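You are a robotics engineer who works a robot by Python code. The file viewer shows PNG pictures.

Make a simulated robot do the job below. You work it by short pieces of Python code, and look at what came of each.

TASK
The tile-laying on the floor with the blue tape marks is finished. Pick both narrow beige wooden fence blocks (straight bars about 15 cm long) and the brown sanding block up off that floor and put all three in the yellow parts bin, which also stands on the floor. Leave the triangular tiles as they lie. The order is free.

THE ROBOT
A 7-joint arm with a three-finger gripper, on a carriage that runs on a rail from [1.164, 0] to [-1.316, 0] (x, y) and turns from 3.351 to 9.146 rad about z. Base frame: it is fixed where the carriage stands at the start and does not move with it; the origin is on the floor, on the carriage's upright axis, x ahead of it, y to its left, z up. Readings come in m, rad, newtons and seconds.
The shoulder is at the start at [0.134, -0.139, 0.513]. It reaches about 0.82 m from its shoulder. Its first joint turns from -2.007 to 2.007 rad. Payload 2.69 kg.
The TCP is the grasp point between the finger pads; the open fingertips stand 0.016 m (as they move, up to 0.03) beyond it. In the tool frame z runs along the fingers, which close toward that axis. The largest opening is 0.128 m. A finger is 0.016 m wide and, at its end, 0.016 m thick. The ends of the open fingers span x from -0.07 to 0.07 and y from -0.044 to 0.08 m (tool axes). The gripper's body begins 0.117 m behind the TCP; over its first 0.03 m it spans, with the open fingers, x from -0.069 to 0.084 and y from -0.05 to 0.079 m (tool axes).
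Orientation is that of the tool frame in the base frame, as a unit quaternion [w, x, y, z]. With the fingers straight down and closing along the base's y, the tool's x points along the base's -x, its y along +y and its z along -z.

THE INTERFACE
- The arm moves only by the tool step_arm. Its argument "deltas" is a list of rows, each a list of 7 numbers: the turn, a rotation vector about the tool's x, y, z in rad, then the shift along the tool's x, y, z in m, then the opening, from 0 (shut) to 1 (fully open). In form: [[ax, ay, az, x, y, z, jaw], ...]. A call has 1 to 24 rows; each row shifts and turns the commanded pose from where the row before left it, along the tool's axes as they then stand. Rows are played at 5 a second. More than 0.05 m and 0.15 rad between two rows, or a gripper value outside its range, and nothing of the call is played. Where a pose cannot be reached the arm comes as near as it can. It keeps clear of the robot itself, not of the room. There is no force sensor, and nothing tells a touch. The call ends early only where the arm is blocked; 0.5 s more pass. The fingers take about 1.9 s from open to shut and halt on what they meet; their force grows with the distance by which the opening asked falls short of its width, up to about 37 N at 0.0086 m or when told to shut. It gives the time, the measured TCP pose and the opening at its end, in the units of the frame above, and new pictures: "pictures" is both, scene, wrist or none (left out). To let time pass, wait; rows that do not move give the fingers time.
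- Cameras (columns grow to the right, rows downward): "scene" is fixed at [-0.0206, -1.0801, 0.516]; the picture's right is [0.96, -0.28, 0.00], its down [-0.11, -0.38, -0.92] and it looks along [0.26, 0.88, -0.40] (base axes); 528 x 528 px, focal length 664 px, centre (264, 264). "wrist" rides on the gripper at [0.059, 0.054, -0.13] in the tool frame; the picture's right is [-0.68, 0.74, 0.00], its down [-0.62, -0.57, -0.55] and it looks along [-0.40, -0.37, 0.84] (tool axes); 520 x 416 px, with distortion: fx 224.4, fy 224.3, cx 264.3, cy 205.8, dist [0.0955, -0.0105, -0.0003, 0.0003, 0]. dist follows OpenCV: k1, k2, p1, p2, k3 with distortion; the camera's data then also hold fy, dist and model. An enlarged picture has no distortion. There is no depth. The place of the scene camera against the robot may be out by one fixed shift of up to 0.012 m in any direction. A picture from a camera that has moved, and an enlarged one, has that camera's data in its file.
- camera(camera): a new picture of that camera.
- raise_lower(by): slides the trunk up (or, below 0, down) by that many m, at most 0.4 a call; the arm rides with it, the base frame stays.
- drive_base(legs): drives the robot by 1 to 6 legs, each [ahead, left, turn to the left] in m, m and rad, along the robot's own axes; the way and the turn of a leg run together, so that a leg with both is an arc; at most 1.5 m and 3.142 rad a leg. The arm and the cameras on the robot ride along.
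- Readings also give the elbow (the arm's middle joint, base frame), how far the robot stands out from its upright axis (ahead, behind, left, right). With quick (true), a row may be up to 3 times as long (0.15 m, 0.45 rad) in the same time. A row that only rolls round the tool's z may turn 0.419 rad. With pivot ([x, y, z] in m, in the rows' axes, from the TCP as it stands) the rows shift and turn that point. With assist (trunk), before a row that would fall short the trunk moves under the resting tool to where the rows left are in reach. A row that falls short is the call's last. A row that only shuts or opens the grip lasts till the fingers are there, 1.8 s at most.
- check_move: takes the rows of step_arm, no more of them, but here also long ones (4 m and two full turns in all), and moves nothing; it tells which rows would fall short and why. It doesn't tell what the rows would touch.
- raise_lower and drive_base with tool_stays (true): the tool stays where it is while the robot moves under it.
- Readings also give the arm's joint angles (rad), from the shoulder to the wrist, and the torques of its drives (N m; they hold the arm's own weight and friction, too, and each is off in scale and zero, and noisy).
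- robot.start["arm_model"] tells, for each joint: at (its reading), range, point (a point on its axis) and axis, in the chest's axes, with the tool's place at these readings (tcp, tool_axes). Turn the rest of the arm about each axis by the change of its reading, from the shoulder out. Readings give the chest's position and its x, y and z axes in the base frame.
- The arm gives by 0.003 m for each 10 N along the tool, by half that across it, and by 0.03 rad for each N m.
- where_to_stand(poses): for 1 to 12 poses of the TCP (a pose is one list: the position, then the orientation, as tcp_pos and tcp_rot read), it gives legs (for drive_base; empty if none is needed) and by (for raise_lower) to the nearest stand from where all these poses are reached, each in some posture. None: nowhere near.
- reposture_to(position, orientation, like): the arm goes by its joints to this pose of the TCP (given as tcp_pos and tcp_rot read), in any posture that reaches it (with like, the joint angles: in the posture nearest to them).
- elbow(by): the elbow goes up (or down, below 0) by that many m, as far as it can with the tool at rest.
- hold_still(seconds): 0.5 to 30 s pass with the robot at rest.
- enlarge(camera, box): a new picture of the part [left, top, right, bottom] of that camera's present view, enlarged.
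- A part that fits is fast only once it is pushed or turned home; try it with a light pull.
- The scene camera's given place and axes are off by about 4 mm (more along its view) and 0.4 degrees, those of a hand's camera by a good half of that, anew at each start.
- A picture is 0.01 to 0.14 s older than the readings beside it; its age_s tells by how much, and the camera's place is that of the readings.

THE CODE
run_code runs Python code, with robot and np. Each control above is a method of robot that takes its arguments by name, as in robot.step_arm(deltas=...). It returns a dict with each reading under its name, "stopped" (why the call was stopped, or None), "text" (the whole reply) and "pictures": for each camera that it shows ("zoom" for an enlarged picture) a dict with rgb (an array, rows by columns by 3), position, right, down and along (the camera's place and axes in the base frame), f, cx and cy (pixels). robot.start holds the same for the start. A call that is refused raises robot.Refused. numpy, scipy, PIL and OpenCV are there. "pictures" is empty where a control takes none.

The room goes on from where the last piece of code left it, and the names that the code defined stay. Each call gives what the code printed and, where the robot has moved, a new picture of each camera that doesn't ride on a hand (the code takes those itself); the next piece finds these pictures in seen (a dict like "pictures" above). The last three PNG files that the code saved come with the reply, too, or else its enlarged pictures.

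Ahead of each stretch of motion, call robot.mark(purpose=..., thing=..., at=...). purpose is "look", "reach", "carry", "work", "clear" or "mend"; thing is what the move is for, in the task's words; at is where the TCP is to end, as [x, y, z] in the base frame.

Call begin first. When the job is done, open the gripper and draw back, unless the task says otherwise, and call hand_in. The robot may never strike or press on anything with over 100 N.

Request:
begin()

```text
The code runs in /workdir/runs/start0.
clock: 0.0
tcp_pos: [0.3344, -0.3376, 0.3717]
tcp_rot: [0.0, 0.0, 1.0, 0.001]
gripper_width: 0.1282
joint angles: [1.082, -0.3, 0.239, 2.183, -0.22, 0.838, -1.002]
joint torques: [0.0, 0.55, -9.81, -4.16, 0.0, 0.03, -0.07]
elbow: [0.2054, -0.2129, 0.8041]
trunk travel left (down, up): [-0.15, 0.84]
robot x, y, heading: [0.0017, -0.0012, -0.001]
stands out: [1.374, 1.526, 0.232, 0.395]
chest position: [-0.0001, -0.0001, 0.5336]
chest axes: [[1.0, 0.0, 0.0], [0.0, 1.0, 0.0], [0.0, 0.0, 1.0]]
at 0 s; pictures: scene
```

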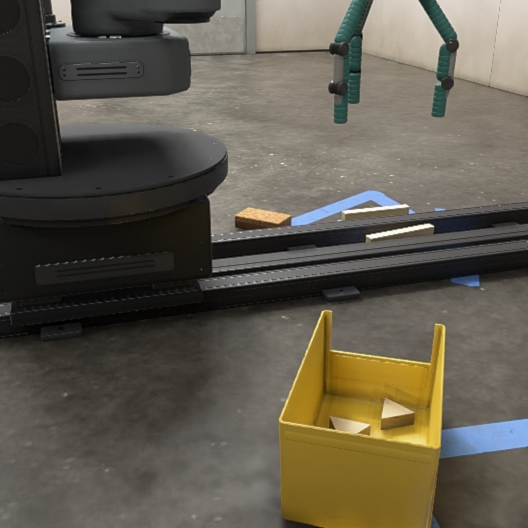

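```python
from PIL import Image
s=robot.start
for k,v in s.items():
    if k not in('pictures',): print(k,':',v)
w=robot.camera(camera='wrist')
p=w['pictures']['wrist']
print({k:v for k,v in p.items() if k!='rgb'})
Image.fromarray(p['rgb']).resize((1040,832),Image.LANCZOS).save('w0.png')
z=robot.enlarge(camera='scene',box=[220,130,484,300])
p=z['pictures']['zoom']
print({k:v for k,v in p.items() if k!='rgb'},p['rgb'].shape)
Image.fromarray(p['rgb']).save('z0.png')
z=robot.enlarge(camera='scene',box=[260,290,498,528])
p=z['pictures']['zoom']
Image.fromarray(p['rgb']).save('z1.png')
```

```text
stopped : None
text : clock: 0.0
tcp_pos: [0.3344, -0.3376, 0.3717]
tcp_rot: [0.0, 0.0, 1.0, 0.001]
gripper_width: 0.1282
joint angles: [1.082, -0.3, 0.239, 2.183, -0.22, 0.838, -1.002]
joint torques: [0.0, 0.55, -9.81, -4.16, 0.0, 0.03, -0.07]
elbow: [0.2054, -0.2129, 0.8041]
trunk travel left (down, up): [-0.15, 0.84]
robot x, y, heading: [0.0017, -0.0012, -0.001]
stands out: [1.374, 1.526, 0.232, 0.395]
chest position: [-0.0001, -0.0001, 0.5336]
chest axes: [[1.0, 0.0, 0.0], [0.0, 1.0, 0.0], [0.0, 0.0, 1.0]]
clock : 0.0
tcp_pos : [0.3344, -0.3376, 0.3717]
tcp_rot : [0.0, 0.0, 1.0, 0.001]
gripper_width : 0.1282
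joint angles : [1.082, -0.3, 0.239, 2.183, -0.22, 0.838, -1.002]
joint torques : [0.0, 0.55, -9.81, -4.16, 0.0, 0.03, -0.07]
elbow : [0.2054, -0.2129, 0.8041]
trunk travel left (down, up) : [-0.15, 0.84]
robot x, y, heading : [0.0017, -0.0012, -0.001]
stands out : [1.374, 1.526, 0.232, 0.395]
chest position : [-0.0001, -0.0001, 0.5336]
chest axes : [[1.0, 0.0, 0.0], [0.0, 1.0, 0.0], [0.0, 0.0, 1.0]]
arm_model : {'at': [1.0828, -0.30037, 0.23841, 2.18323, -0.21939, 0.83793, -1.00147], 'range': [[-1.95477, 1.95477], [-2.35619, 2.35619], [-0.31416, 2.70526], [0.03491, 2.56563], [-2.86234, 2.86234], [-2.86234, 2.86234], [-3.00197, 3.00197]], 'point': [[0.06, 0.0, -0.1], [0.1336, -0.1387, -0.02], [0.1336, -0.1387, 0.0], [0.2059, -0.2105, 0.2708], [0.2595, -0.2638, 0.2379], [0.3336, -0.3375, 0.1187], [0.3336, -0.3375, 0.0487]], 'axis': [[0.0, 0.0, -1.0], [0.0, 0.0, -1.0], [0.705, 0.7092, 0.0], [0.705, 0.7092, 0.0], [0.4676, -0.4648, -0.7519], [0.7293, 0.4668, -0.5003], [-0.0001, 0.0, -1.0]], 'slides': [False, False, False, False, False, False, False], 'tcp': [0.3336, -0.3375, -0.1613], 'tool_axes': [[-1.0, -0.0001, 0.0001], [-0.0001, 1.0, 0.0], [-0.0001, 0.0, -1.0]]}
{'position': array([ 0.2751, -0.2827,  0.5029]), 'right': array([6.764e-01, 7.365e-01, 4.000e-04]), 'down': array([ 0.6159, -0.5658,  0.5483]), 'along': array([ 0.404 , -0.3706, -0.8363]), 'f': 224.4, 'cx': 264.3, 'cy': 205.8, 'fy': 224.3, 'dist': array([ 0.0955, -0.0105, -0.0003,  0.0003,  0.    ]), 'model': 'radial', 'age_s': 0.026}
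{'position': array([-0.0206, -1.0801,  0.516 ]), 'right': array([ 0.9588, -0.2842,  0.    ]), 'down': array([-0.1141, -0.3849, -0.9159]), 'along': array([ 0.2603,  0.8781, -0.4014]), 'f': 1327.1, 'cx': 88.0, 'cy': 362.0, 'age_s': 0.073} (528, 528, 3)
at 0 s; pictures: w0.png, z0.png, z1.png
```

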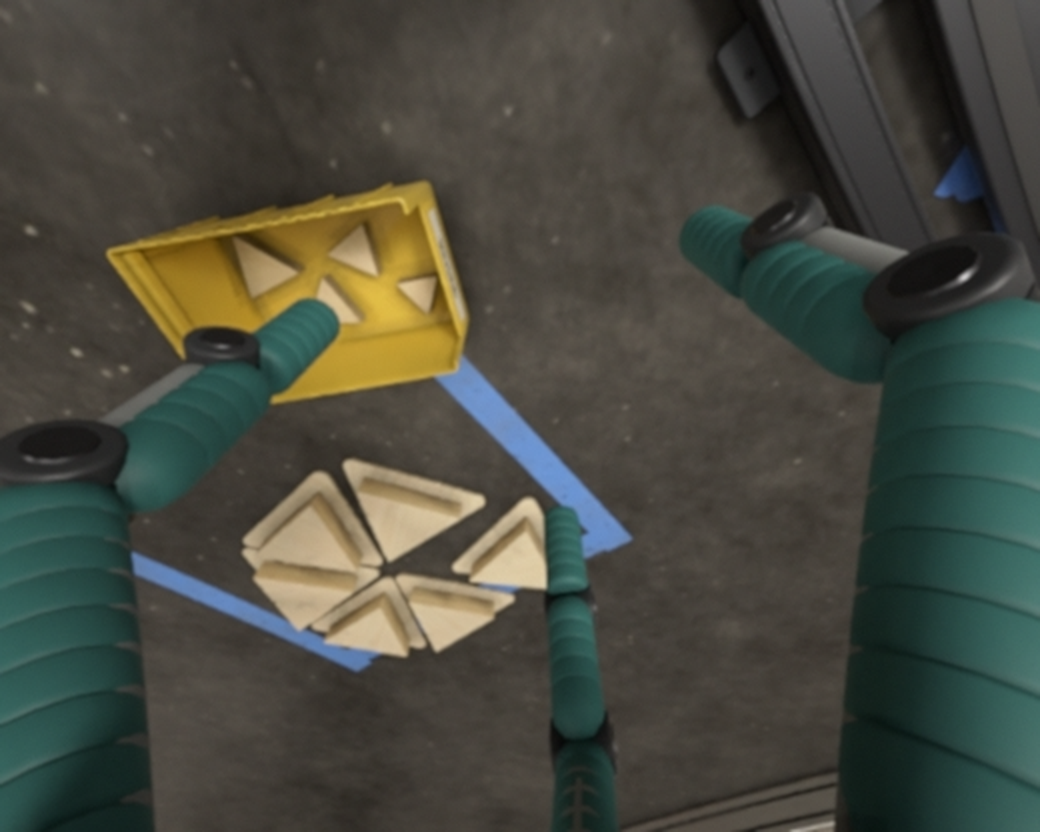

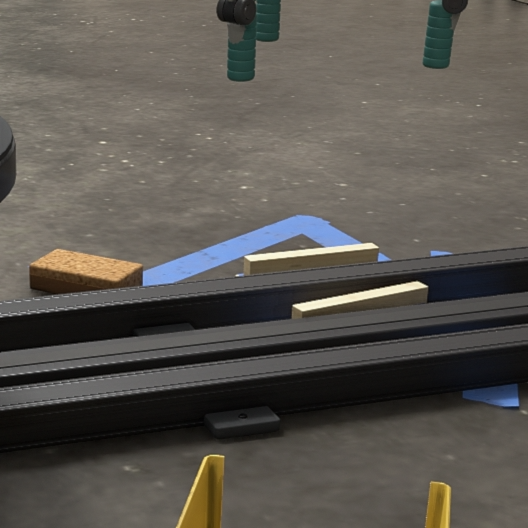

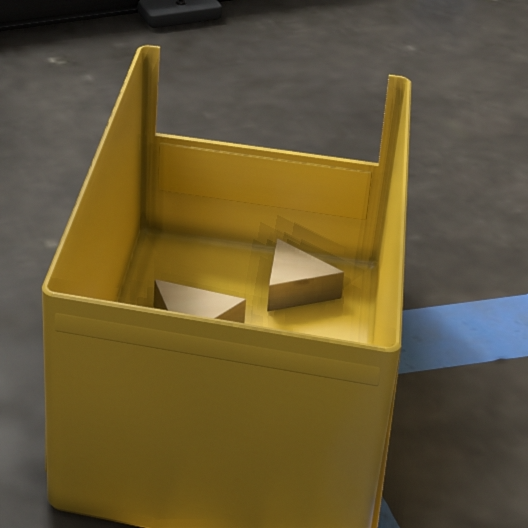

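```python
import cv2
from scipy.spatial.transform import Rotation as R
def ray(p,u,v):
    if 'dist' in p and p['dist'] is not None:
        K=np.array([[p['f'],0,p['cx']],[0,p.get('fy',p['f']),p['cy']],[0,0,1]])
        x,y=cv2.undistortPointsIter(np.array([[[u,v]]],float),K,np.array(p['dist']),None,None,(3,100,1e-9))[0,0]
    else:
        x=(u-p['cx'])/p['f'];y=(v-p['cy'])/p['f']
    d=np.array(p['along'])+x*np.array(p['right'])+y*np.array(p['down'])
    return np.array(p['position']),d/np.linalg.norm(d)
def onz(p,u,v,z):
    o,d=ray(p,u,v); return o+d*(z-o[2])/d[2]
def proj(p,X):
    X=np.atleast_2d(X)-np.array(p['position'])
    c=np.stack([X@p['right'],X@p['down'],X@p['along']],1)
    x=c[:,0]/c[:,2];y=c[:,1]/c[:,2]
    if 'dist' in p:
        k=p['dist'];r2=x*x+y*y;f=1+k[0]*r2+k[1]*r2*r2
        x,y=x*f+2*k[2]*x*y+k[3]*(r2+2*x*x),y*f+k[2]*(r2+2*y*y)+2*k[3]*x*y
    return np.stack([p['f']*x+p['cx'],p.get('fy',p['f'])*y+p['cy']],1)
W0=w['pictures']['wrist']
S0=robot.camera(camera='scene')['pictures']['scene']
def zoom(cam,box,name,sc=2):
    p=robot.enlarge(camera=cam,box=box)['pictures']['zoom']
    im=Image.fromarray(p['rgb']); im.resize((im.width*sc,im.height*sc),Image.LANCZOS).save(name)
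    return p
ZA=zoom('scene',[330,165,450,285],'za.png')
ZB=zoom('scene',[220,180,308,268],'zb.png')
ZC=zoom('wrist',[40,60,260,236],'zc.png')
print(ZC['rgb'].shape)
```

```text
(417, 520, 3)
at 0 s; pictures: za.png, zb.png, zc.png
```

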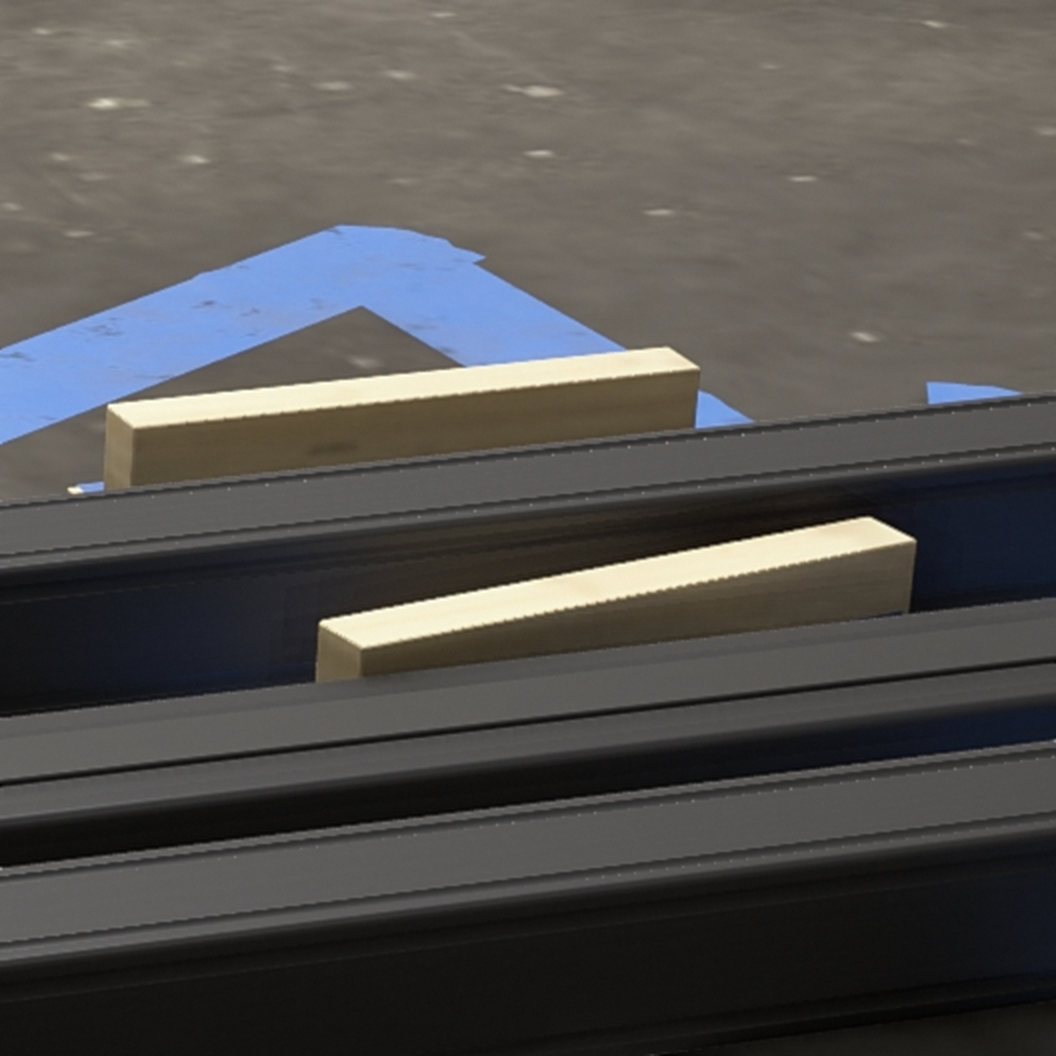

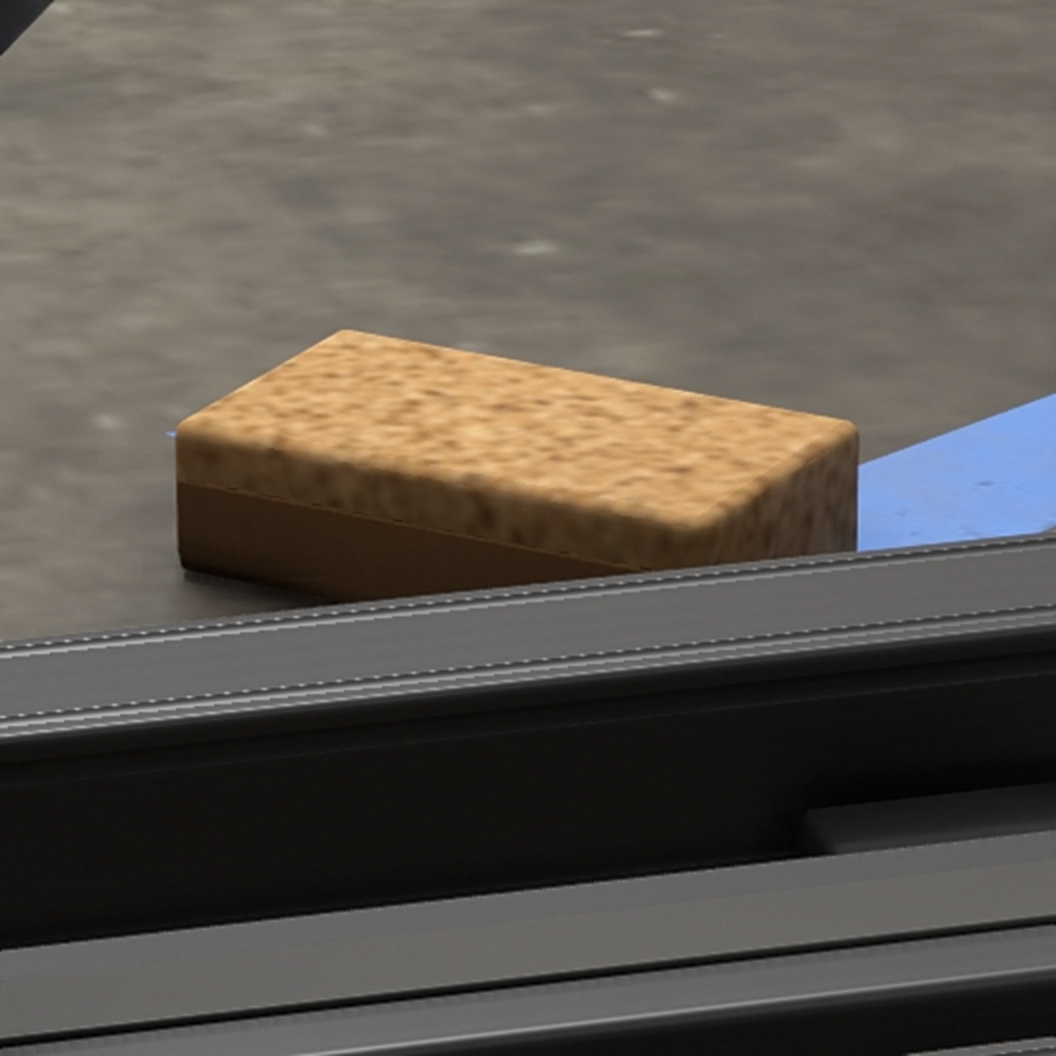

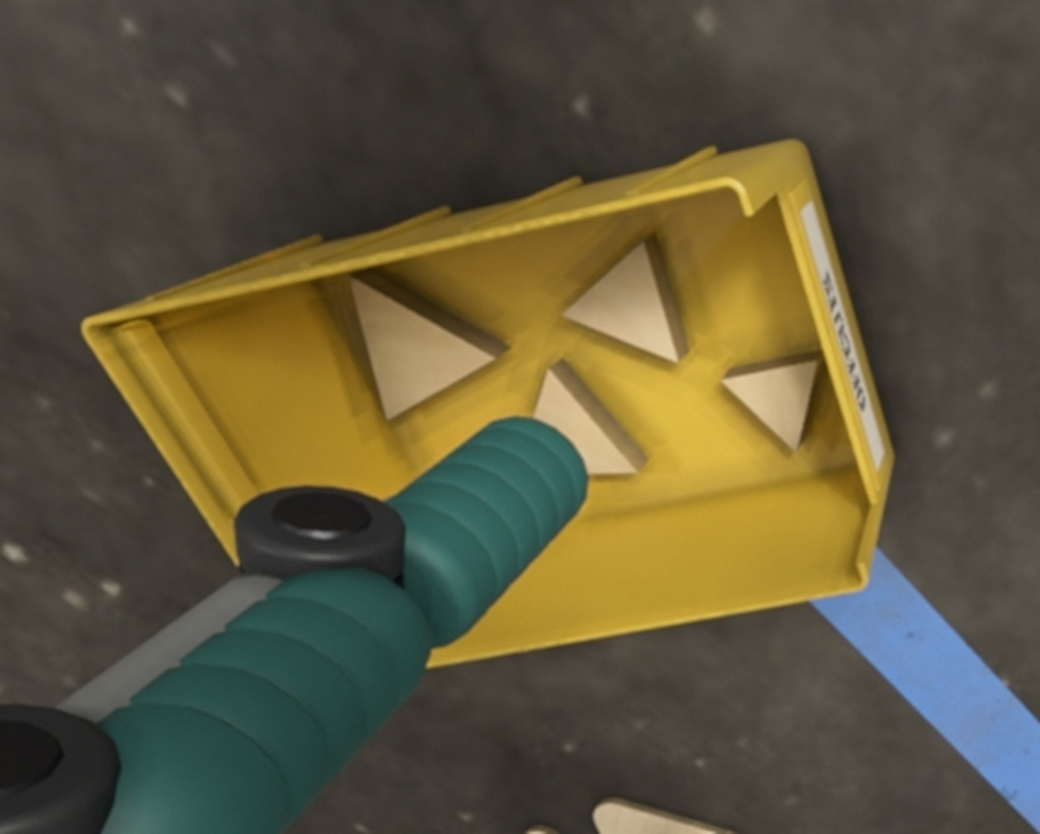

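```python
np.set_printoptions(precision=4,suppress=True)
Z1=robot.enlarge(camera='scene',box=[260,290,498,528])['pictures']['zoom']
def tri(*obs):
    A=np.zeros((3,3));b=np.zeros(3);rs=[]
    for p,u,v in obs:
        o,d=ray(p,u,v);M=np.eye(3)-np.outer(d,d);A+=M;b+=M@o;rs.append((o,M))
    X=np.linalg.solve(A,b)
    return X,[round(float(np.linalg.norm(M@(X-o))),4) for o,M in rs]
h=lambda p,u,v:(p,(u-.5)/2,(v-.5)/2)
print('backleft',tri((Z1,45,291),h(ZC,84,322)))
print('frontleft',tri((Z1,143,46),h(ZC,735,182)))
print('frontright',tri((Z1,408,78),h(ZC,865,585)))
print('lip left',tri((Z1,157,135),h(ZC,783,197)))
print('lip right',tri((Z1,378,165),h(ZC,870,500)))
print('back right', onz(Z1,400,348,0.15))
print('offcut',tri((Z1,279,239),h(ZC,724,382)),tri((Z1,279,239),h(ZC,562,358)))
print('sand bottom',onz(*h(ZB,181,570),0))
for z in (0.03,0.035,0.04):
    print(z)
    print(' sand',[onz(*h(ZB,*q),z) for q in [(175,425),(343,328),(860,422),(700,530)]])
    print(' far',[onz(*h(ZA,*q),z) for q in [(107,405),(135,428),(700,369),(668,347)]])
    print(' near',[onz(*h(ZA,*q),z) for q in [(320,622),(362,648),(916,541),(870,517)]])
for z in (0.04,0.05,0.06):
    print(z,[onz(*h(ZA,528,v),z)[1].round(3) for v in (446,505,660,722,765,808,890)])
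```

```text
backleft (array([ 0.136 , -0.5878,  0.1275]), [0.0052, 0.0052])
frontleft (array([ 0.2566, -0.3927,  0.1287]), [0.0053, 0.0053])
frontright (array([ 0.3807, -0.4693,  0.1275]), [0.005, 0.005])
lip left (array([ 0.2665, -0.3995,  0.0726]), [0.0037, 0.0037])
lip right (array([ 0.3702, -0.4651,  0.072 ]), [0.0057, 0.0057])
back right [ 0.2501 -0.6902  0.15  ]
offcut (array([ 0.3001, -0.4818,  0.0483]), [0.0086, 0.0086]) (array([ 0.2643, -0.5153,  0.0779]), [0.024, 0.024])
sand bottom [0.3098 0.2603 0.    ]
0.03
 sand [array([0.3081, 0.2559, 0.03  ]), array([0.352, 0.3  , 0.03 ]), array([0.4286, 0.2219, 0.03  ]), array([0.3832, 0.1759, 0.03  ])]
 far [array([0.5455, 0.2162, 0.03  ]), array([0.5454, 0.1979, 0.03  ]), array([0.7031, 0.199 , 0.03  ]), array([0.7036, 0.2174, 0.03  ])]
 near [array([0.5335, 0.0613, 0.03  ]), array([0.5358, 0.0436, 0.03  ]), array([0.6919, 0.0699, 0.03  ]), array([0.6897, 0.0878, 0.03  ])]
0.035
 sand [array([0.3047, 0.2421, 0.035 ]), array([0.3481, 0.2858, 0.035 ]), array([0.4239, 0.2085, 0.035 ]), array([0.3791, 0.163 , 0.035 ])]
 far [array([0.5396, 0.2029, 0.035 ]), array([0.5396, 0.1848, 0.035 ]), array([0.6957, 0.1858, 0.035 ]), array([0.6962, 0.2041, 0.035 ])]
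 near [array([0.5278, 0.0496, 0.035 ]), array([0.5301, 0.0321, 0.035 ]), array([0.6846, 0.0581, 0.035 ]), array([0.6824, 0.0758, 0.035 ])]
0.04
 sand [array([0.3013, 0.2284, 0.04  ]), array([0.3443, 0.2716, 0.04  ]), array([0.4193, 0.1951, 0.04  ]), array([0.3749, 0.15  , 0.04  ])]
 far [array([0.5338, 0.1895, 0.04  ]), array([0.5337, 0.1716, 0.04  ]), array([0.6883, 0.1727, 0.04  ]), array([0.6887, 0.1907, 0.04  ])]
 near [array([0.5221, 0.0378, 0.04  ]), array([0.5244, 0.0205, 0.04  ]), array([0.6773, 0.0462, 0.04  ]), array([0.6751, 0.0638, 0.04  ])]
0.04 [np.float64(0.132), np.float64(0.094), np.float64(0.003), np.float64(-0.03), np.float64(-0.052), np.float64(-0.073), np.float64(-0.111)]
0.05 [np.float64(0.107), np.float64(0.069), np.float64(-0.019), np.float64(-0.052), np.float64(-0.073), np.float64(-0.094), np.float64(-0.131)]
0.06 [np.float64(0.081), np.float64(0.045), np.float64(-0.042), np.float64(-0.074), np.float64(-0.095), np.float64(-0.115), np.float64(-0.152)]
at 0 s; pictures: 009_zoom.png
```

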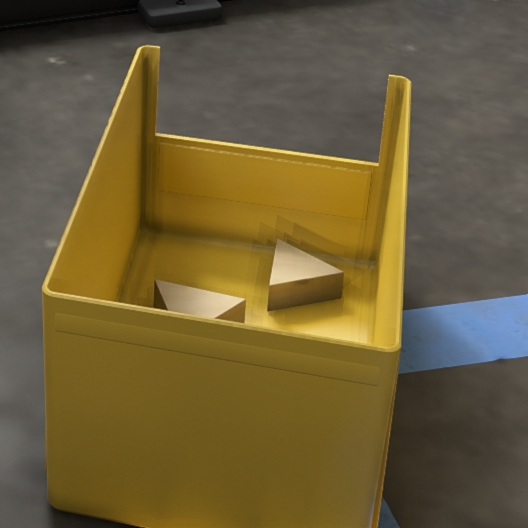

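```python
def ortho(p,x0,x1,y0,y1,z,res=0.0005,name=None,grid=0.05):
    xs=np.arange(x0,x1,res);ys=np.arange(y1,y0,-res)
    X,Y=np.meshgrid(xs,ys);P=np.stack([X.ravel(),Y.ravel(),np.full(X.size,z)],1)
    uv=proj(p,P).astype(np.float32)
    im=cv2.remap(p['rgb'],uv[:,0].reshape(X.shape),uv[:,1].reshape(X.shape),cv2.INTER_CUBIC)
    im=np.ascontiguousarray(im)
    if grid:
        ov=im.copy()
        for gx in np.arange(np.ceil(x0/grid)*grid,x1,grid):
            u=int(round((gx-x0)/res));cv2.line(ov,(u,0),(u,im.shape[0]),(255,255,255),1);cv2.putText(im,'%.2f'%gx,(u+2,12),0,0.45,(255,80,80),1)
        for gy in np.arange(np.ceil(y0/grid)*grid,y1,grid):
            v=int(round((y1-gy)/res));cv2.line(ov,(0,v),(im.shape[1],v),(255,255,255),1);cv2.putText(im,'%.2f'%gy,(2,v-2),0,0.45,(255,80,80),1)
        im=cv2.addWeighted(im,0.75,ov,0.25,0)
    if name: Image.fromarray(im).save(name)
    return im
ortho(ZC,0.08,0.48,-0.75,-0.33,0.02,name='o1.png')
ortho(W0,0.2,0.9,-0.4,0.2,0.045,res=0.0007,name='o2.png')
for z in (0.015,0.02,0.025):
    print(z,[onz(Z1,*q,z)[:2] for q in [(279,239),(344,272),(269,283),(155,279),(245,299)]])
    print(z,[onz(*h(ZC,*q),z)[:2] for q in [(724,382),(818,358),(795,450),(553,366),(636,472),(645,243),(566,316),(677,360),(351,278),(497,358),(388,418)]])
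def quat(yaw):
    q=(R.from_euler('z',yaw)*R.from_quat([0,1,0,0])).as_quat();return [q[3],q[0],q[1],q[2]]
print(robot.where_to_stand(poses=[[0.62,0.195,0.035]+quat(0),[0.6,0.05,0.035]+quat(0.16),[0.365,0.235,0.035]+quat(-0.75),[0.26,-0.53,0.06]+quat(1.02),[0.26,-0.53,0.25]+quat(1.02)])['text'])
```

```text
0.015 [array([ 0.3327, -0.4403]), array([ 0.3536, -0.4794]), array([ 0.3088, -0.4766]), array([ 0.2495, -0.4553]), array([ 0.29  , -0.4859])]
0.015 [array([ 0.2934, -0.4924]), array([ 0.3149, -0.4531]), array([ 0.336 , -0.4934]), array([ 0.2373, -0.5429]), array([ 0.2924, -0.5569]), array([ 0.2338, -0.47  ]), array([ 0.2286, -0.52  ]), array([ 0.2731, -0.4999]), array([ 0.1573, -0.5741]), array([ 0.2184, -0.5581]), array([ 0.1998, -0.619 ])]
0.02 [array([ 0.3292, -0.4467]), array([ 0.3498, -0.4854]), array([ 0.3055, -0.4827]), array([ 0.2468, -0.4615]), array([ 0.2869, -0.4919])]
0.02 [array([ 0.2933, -0.4902]), array([ 0.3145, -0.4513]), array([ 0.3354, -0.4913]), array([ 0.2377, -0.5402]), array([ 0.2922, -0.5541]), array([ 0.2342, -0.4681]), array([ 0.2291, -0.5176]), array([ 0.2731, -0.4977]), array([ 0.1585, -0.5712]), array([ 0.219 , -0.5553]), array([ 0.2006, -0.6155])]
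0.025 [array([ 0.3256, -0.453 ]), array([ 0.3461, -0.4914]), array([ 0.3022, -0.4887]), array([ 0.2441, -0.4678]), array([ 0.2838, -0.4978])]
0.025 [array([ 0.2931, -0.4881]), array([ 0.3141, -0.4496]), array([ 0.3347, -0.4891]), array([ 0.2381, -0.5375]), array([ 0.292 , -0.5513]), array([ 0.2346, -0.4662]), array([ 0.2296, -0.5151]), array([ 0.2731, -0.4955]), array([ 0.1597, -0.5682]), array([ 0.2196, -0.5525]), array([ 0.2014, -0.6121])]
legs: [[0.15, 0.0, 0.0], [0.0, 0.0, 0.262]]
by: -0.1
at 0 s; pictures: scene, o1.png, o2.png
```

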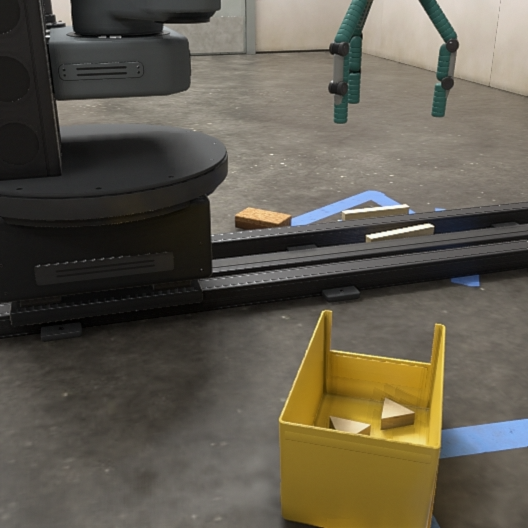

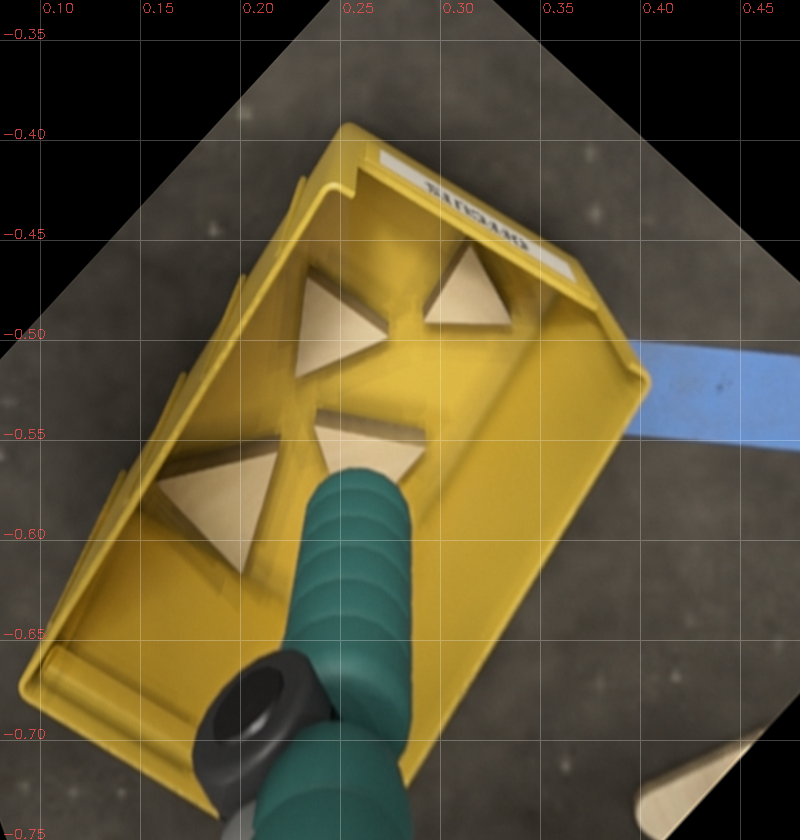

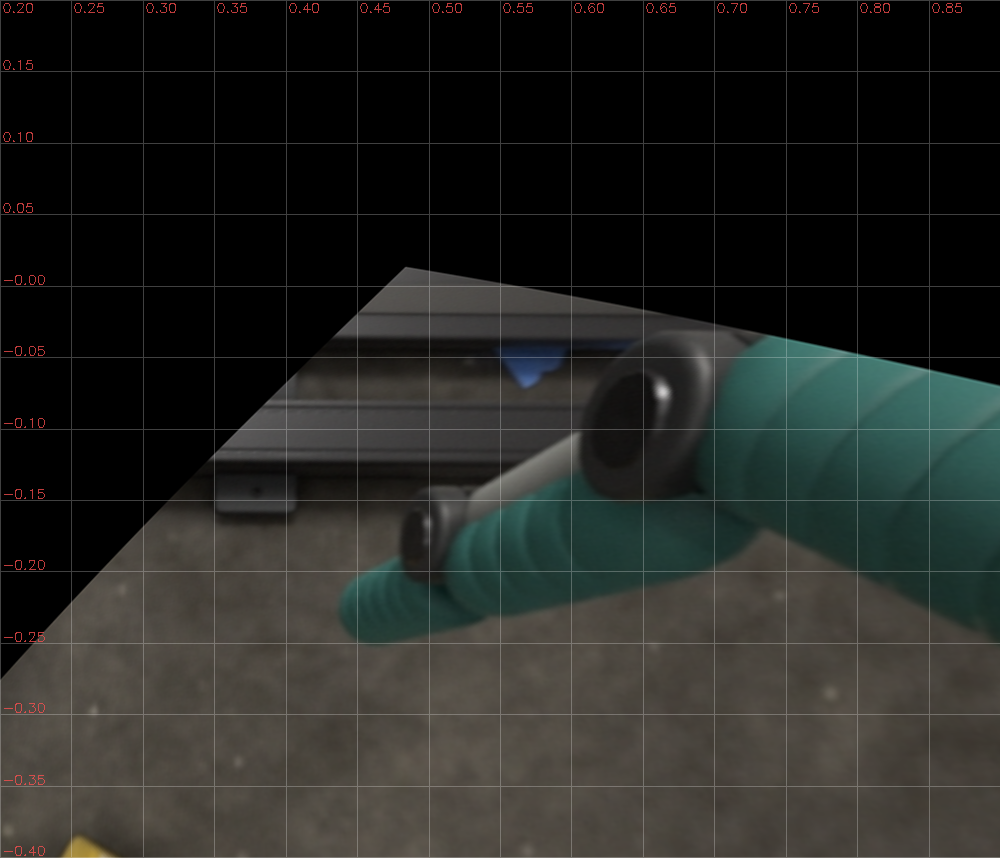

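```python
from scipy.optimize import least_squares
M=robot.start['arm_model']
def fk(q,chest=np.array([0,0,0.5336])):
    Rm=np.eye(3);t=np.zeros(3);pts=[]
    for i in range(7):
        a=np.array(M['axis'][i]);a=a/np.linalg.norm(a);p=np.array(M['point'][i])
        pts.append(Rm@p+t+chest)
        Ri=R.from_rotvec(a*(q[i]-M['at'][i])).as_matrix()
        t=Rm@(p-Ri@p)+t;Rm=Rm@Ri
    return Rm@np.array(M['tcp'])+t+chest, Rm@np.array(M['tool_axes']).T, np.array(pts)
def Rt(yaw): return R.from_euler('z',yaw)*R.from_quat([0,1,0,0])
rg=np.array(M['range'])
def ik(P,Rr,q0,cz):
    def f(q):
        p,Rm,_=fk(q,np.array([0,0,cz]))
        return np.r_[p-P,0.3*R.from_matrix(Rm@Rr.as_matrix().T).as_rotvec(),0.002*(q-q0)]
    r=least_squares(f,np.clip(q0,rg[:,0]+.01,rg[:,1]-.01),bounds=(rg[:,0],rg[:,1]))
    return r.x,np.linalg.norm(r.fun[:6])
q0=np.array(M['at'])
for cz in (0.5336,0.4336,0.39):
    print(cz)
    for P,y in [([0.61,0.195,0.03],0),([0.6,0.05,0.035],.16),([0.355,0.235,0.03],-.75),([0.25,-0.53,0.06],1.02),([0.25,-0.53,0.25],1.02),([0.4,-0.15,0.25],0.5)]:
        q,e=ik(np.array(P),Rt(y),q0,cz);print('  ',P,q.round(2),round(e,4))
st=robot.start
def cur(r):
    q=r['tcp_rot'];return np.array(r['tcp_pos']),R.from_quat([q[1],q[2],q[3],q[0]])
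def rows_to(p0,R0,wps):
    rows=[]
    for p,Rr,j in wps:
        rows.append(list((R0.inv()*Rr).as_rotvec())+list(R0.inv().apply(np.array(p)-p0))+[float(j)])
        p0=np.array(p);R0=Rr
    return rows
p0,R0=cur(st)
for P,y in [([0.61,0.195,0.03],0),([0.355,0.235,0.03],-.75),([0.25,-0.53,0.06],1.02)]:
    print(robot.check_move(deltas=rows_to(p0,R0,[(P[:2]+[0.2],Rt(y),1),(P,Rt(y),1)]))['text'])
```

```text
0.5336
   [0.61, 0.195, 0.03] [-0.07 -0.37  1.59  1.03 -0.16  0.61  0.28] 0.0001
   [0.6, 0.05, 0.035] [ 0.25 -0.47  1.48  1.33 -0.1   0.38 -0.03] 0.0001
   [0.355, 0.235, 0.03] [ 0.35 -1.45  1.42  1.73  1.32  0.    0.53] 0.0001
   [0.25, -0.53, 0.06] [ 1.39 -0.23  1.42  1.34 -0.11  0.44 -2.29] 0.0001
   [0.25, -0.53, 0.25] [ 1.41 -0.25  0.86  1.63 -0.2   0.76 -2.37] 0.0001
   [0.4, -0.15, 0.25] [ 0.81 -0.65  0.55  2.51 -0.02  0.09 -0.68] 0.0001
0.4336
   [0.61, 0.195, 0.03] [ 0.01 -0.47  1.26  1.31 -0.17  0.66  0.29] 0.0001
   [0.6, 0.05, 0.035] [ 0.29 -0.52  1.16  1.58 -0.12  0.46 -0.04] 0.0
   [0.355, 0.235, 0.03] [ 0.21 -1.29  1.06  2.08  1.31  0.    0.53] 0.0001
   [0.25, -0.53, 0.06] [ 1.41 -0.25  1.1   1.57 -0.14  0.55 -2.32] 0.0001
   [0.25, -0.53, 0.25] [ 1.4  -0.25  0.65  1.56 -0.29  1.09 -2.47] 0.0001
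   [0.4, -0.15, 0.25] [ 0.74 -0.55  0.15  2.45 -0.16  0.63 -0.85] 0.0
0.39
   [0.61, 0.195, 0.03] [ 0.02 -0.49  1.14  1.38 -0.19  0.72  0.28] 0.0001
   [0.6, 0.05, 0.035] [ 0.29 -0.52  1.03  1.64 -0.14  0.54 -0.06] 0.0
   [0.355, 0.235, 0.03] [ 0.06 -1.11  0.89  2.25  1.29  0.    0.51] 0.0001
   [0.25, -0.53, 0.06] [ 1.41 -0.25  0.98  1.61 -0.16  0.64 -2.34] 0.0001
   [0.25, -0.53, 0.25] [ 1.4  -0.24  0.58  1.48 -0.35  1.26 -2.53] 0.0001
   [0.4, -0.15, 0.25] [ 0.74 -0.55  0.03  2.36 -0.23  0.88 -0.92] 0.0
every row is in reach
every row is in reach
every row is in reach
at 0 s; pictures: scene
```

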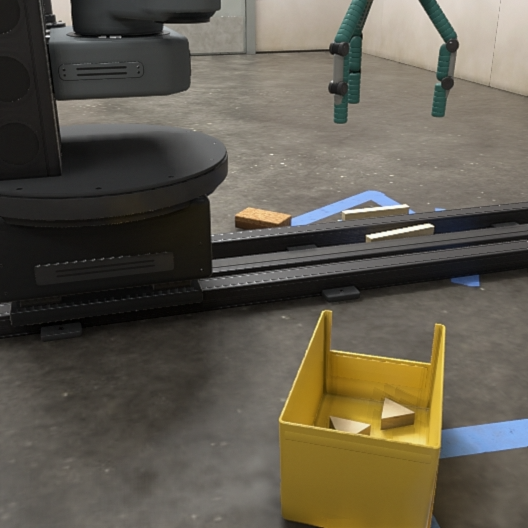

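```python
ZF=zoom('scene',[320,0,470,150],'zf.png')
p0,R0=cur(robot.start)
for a in (90,210,330):
    for zt in (0.016,0,-0.04,-0.08):
        X=p0+R0.apply([0.072*np.cos(np.radians(a)),0.072*np.sin(np.radians(a)),zt])
        print(a,zt,(proj(ZF,X)*2).round(0), (proj(W0,X)*2).round(0))
c=[onz(*h(ZC,*q),0.128) for q in [(84,322),(735,182),(865,585)]]
print(c, np.linalg.norm(c[1]-c[0]),np.linalg.norm(c[2]-c[1]),np.degrees(np.arctan2(*(c[1]-c[0])[1::-1])))
```

```text
90 0.016 [[189. 748.]] [[701. 235.]]
90 0 [[194. 660.]] [[720. 248.]]
90 -0.04 [[205. 436.]] [[789. 298.]]
90 -0.08 [[217. 204.]] [[946. 403.]]
210 0.016 [[780. 842.]] [[562. 511.]]
210 0 [[789. 747.]] [[565. 539.]]
210 -0.04 [[814. 502.]] [[573. 631.]]
210 -0.08 [[840. 246.]] [[586. 782.]]
330 0.016 [[ 96. 886.]] [[325. 320.]]
330 0 [[100. 787.]] [[305. 339.]]
330 -0.04 [[111. 532.]] [[233. 410.]]
330 -0.08 [[122. 265.]] [[ 85. 550.]]
[array([ 0.1312, -0.5858,  0.128 ]), array([ 0.2516, -0.391 ,  0.128 ]), array([ 0.3757, -0.4665,  0.128 ])] 0.22900919360641386 0.14533092021024646 58.28391024058346
at 0 s; pictures: zf.png
```

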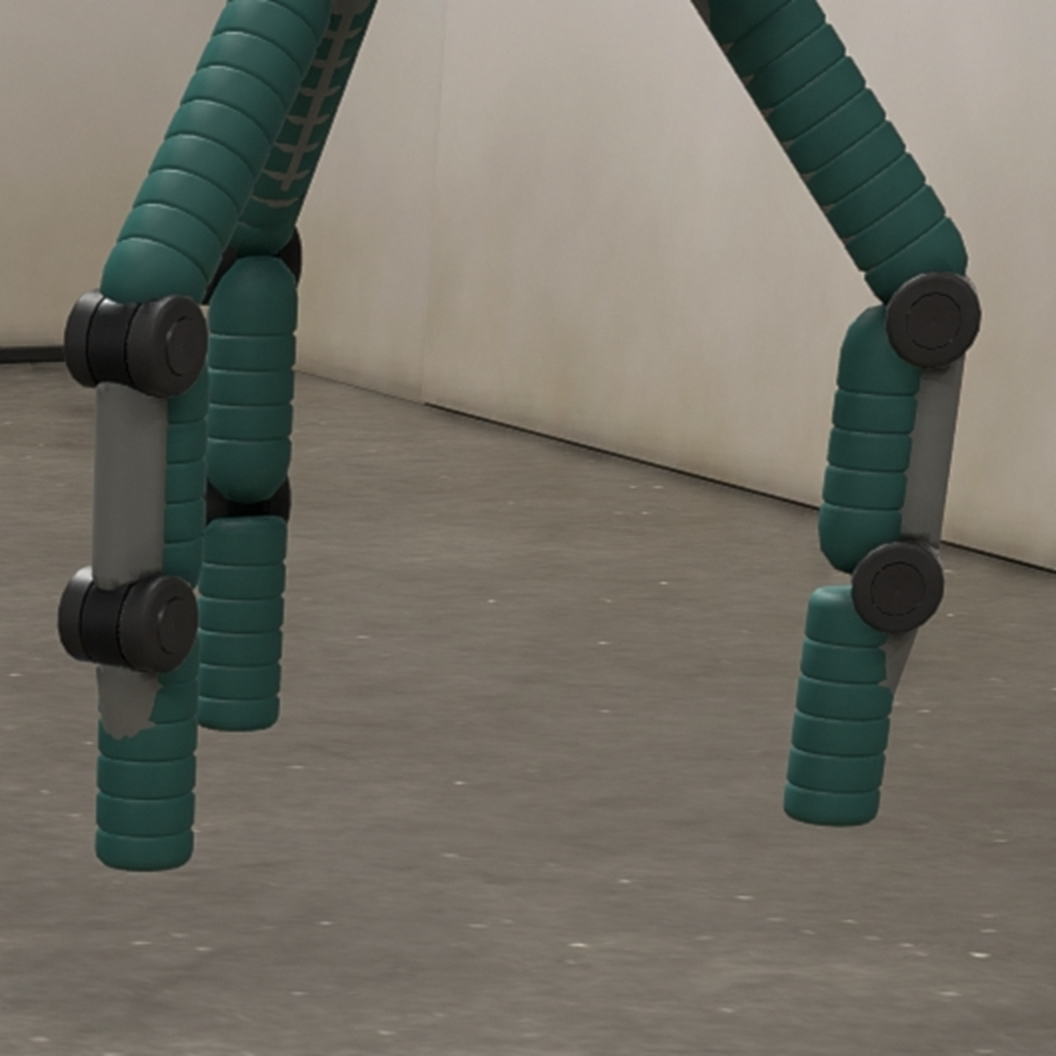

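```python
from scipy.interpolate import PchipInterpolator, CubicSpline
CMD={'p':np.array(robot.start['tcp_pos']),'R':cur(robot.start)[1],'yaw':0.0,'jaw':1.0}
def plan(wps,vmax=0.045,wmax=0.13,acc=0.018,vend=None):
    # wps: (xyz, yaw, jaw); smooth path through them, eased at both ends
    P=np.array([np.r_[CMD['p'],CMD['yaw'],CMD['jaw']]]+[np.r_[p,y,j] for p,y,j in wps],float)
    d=np.maximum(np.linalg.norm(np.diff(P[:,:3],axis=0),axis=1),1e-4)
    s=np.r_[0,np.cumsum(d)]
    f=PchipInterpolator(s,P); ss=np.linspace(0,s[-1],1500); Q=f(ss)
    dl=np.maximum(np.linalg.norm(np.diff(Q[:,:3],axis=0),axis=1),np.abs(np.diff(Q[:,3]))*vmax/wmax)+1e-9
    L=np.r_[0,np.cumsum(dl)]; Lm=(L[1:]+L[:-1])/2
    v=np.minimum(vmax,np.minimum(np.sqrt(2*acc*Lm),np.sqrt(2*(vend or acc)*(L[-1]-Lm))))
    T=np.r_[0,np.cumsum(dl/v)]; n=max(1,int(np.ceil(T[-1])))
    return f(np.interp(np.linspace(0,T[-1],n+1)[1:],T,ss))
def rows_of(Q): return rows_to(CMD['p'],CMD['R'],[(q[:3],Rt(q[3]),min(1,max(0,q[4]))) for q in Q])
def show(r):
    p,Rr=cur(r)
    print('t',r['clock'],'stopped',r['stopped'],'tcp',p,'err mm',((p-CMD['p'])*1000).round(1),'rot err',(Rr*CMD['R'].inv()).as_rotvec().round(3),'w',r['gripper_width'],'\n q',r['joint angles'],'tau',r['joint torques'],'chest',r['chest position'])
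def play(Q,pictures='wrist'):
    assert len(Q)<=24,len(Q)
    r=robot.step_arm(deltas=rows_of(Q),pictures=pictures)
    q=Q[-1];CMD.update(p=q[:3].copy(),R=Rt(q[3]),yaw=q[3],jaw=q[4]);show(r)
    if r['stopped'] or 'short' in r['text']: print(r['text'])
    return r
def wsave(r,name):
    p=r['pictures']['wrist'];Image.fromarray(p['rgb']).resize((1040,832),Image.LANCZOS).save(name);return p
Q=plan([([0.50,-0.05,0.28],0,0.8),([0.608,0.203,0.15],0.0,0.6)])
print(len(Q),robot.check_move(deltas=rows_of(Q))['text'])
robot.mark(purpose='reach',thing='far fence block',at=[0.608,0.203,0.042])
r=play(Q)
W1=wsave(r,'w1.png')
ortho(W1,0.45,0.8,-0.05,0.3,0.035,res=0.00035,name='o1.png');
```

```text
17 every row is in reach
t 3.8 stopped None tcp [0.6064 0.2036 0.1487] err mm [-1.6  0.6 -1.3] rot err [-0.004  0.    -0.004] w 0.0766 
 q [-0.105, -0.346, 1.19, 1.391, -0.175, 0.653, 0.291] tau [0.71, 0.19, -17.67, -3.4, 0.06, -0.05, -0.03] chest [-0.0001, -0.0001, 0.5336]
at 4 s; pictures: scene, w1.png, o1.png
```

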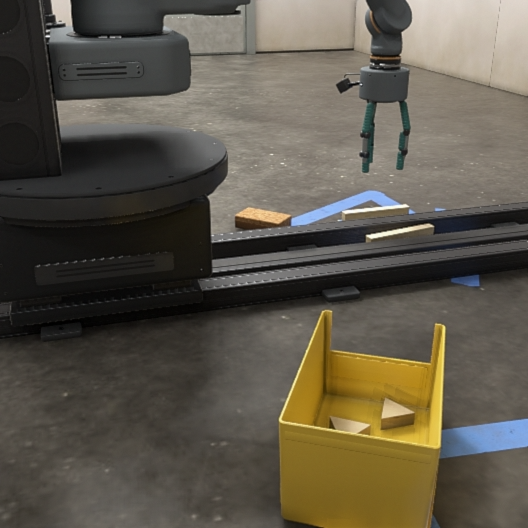

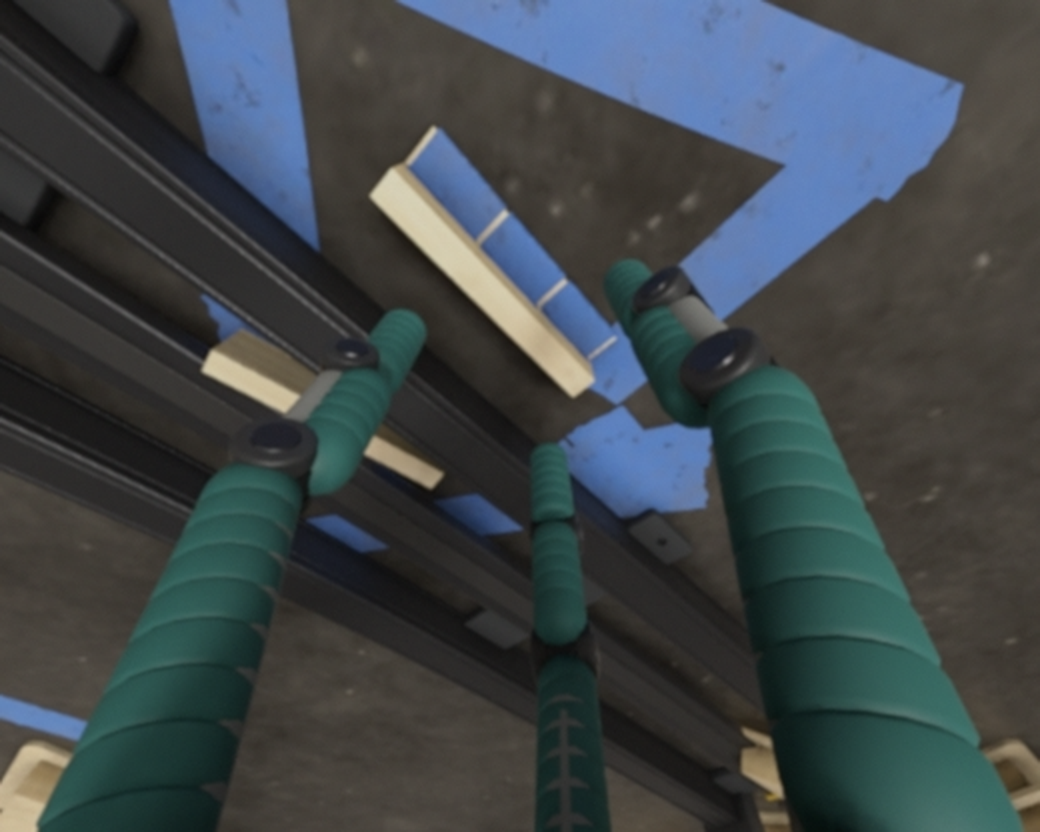

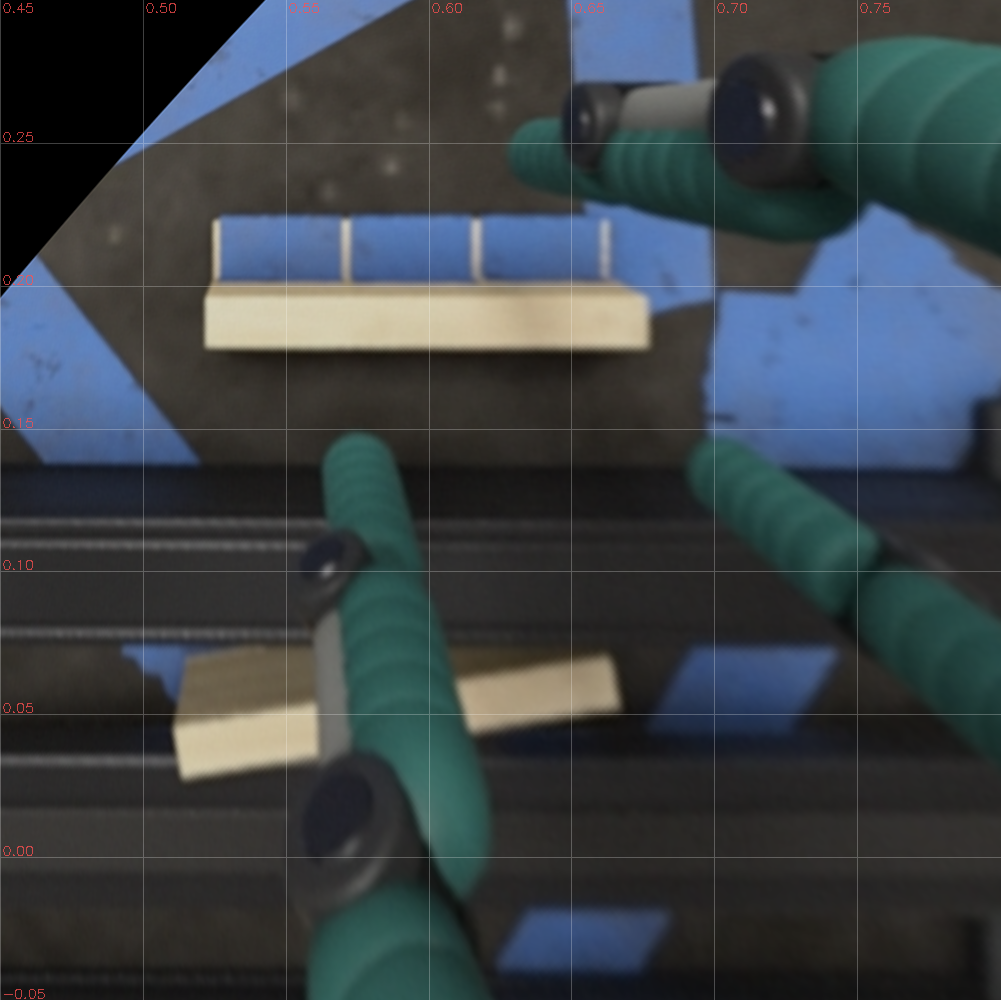

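```python
ZD=zoom('wrist',[170,50,350,210],'zd.png')
ZE=zoom('wrist',[80,130,250,270],'ze.png')
ZG=zoom('scene',[340,50,440,180],'zg.png')
print(ZD['rgb'].shape,ZE['rgb'].shape)
```

```text
(417, 520, 3) (417, 520, 3)
at 4 s; pictures: zd.png, ze.png, zg.png
```

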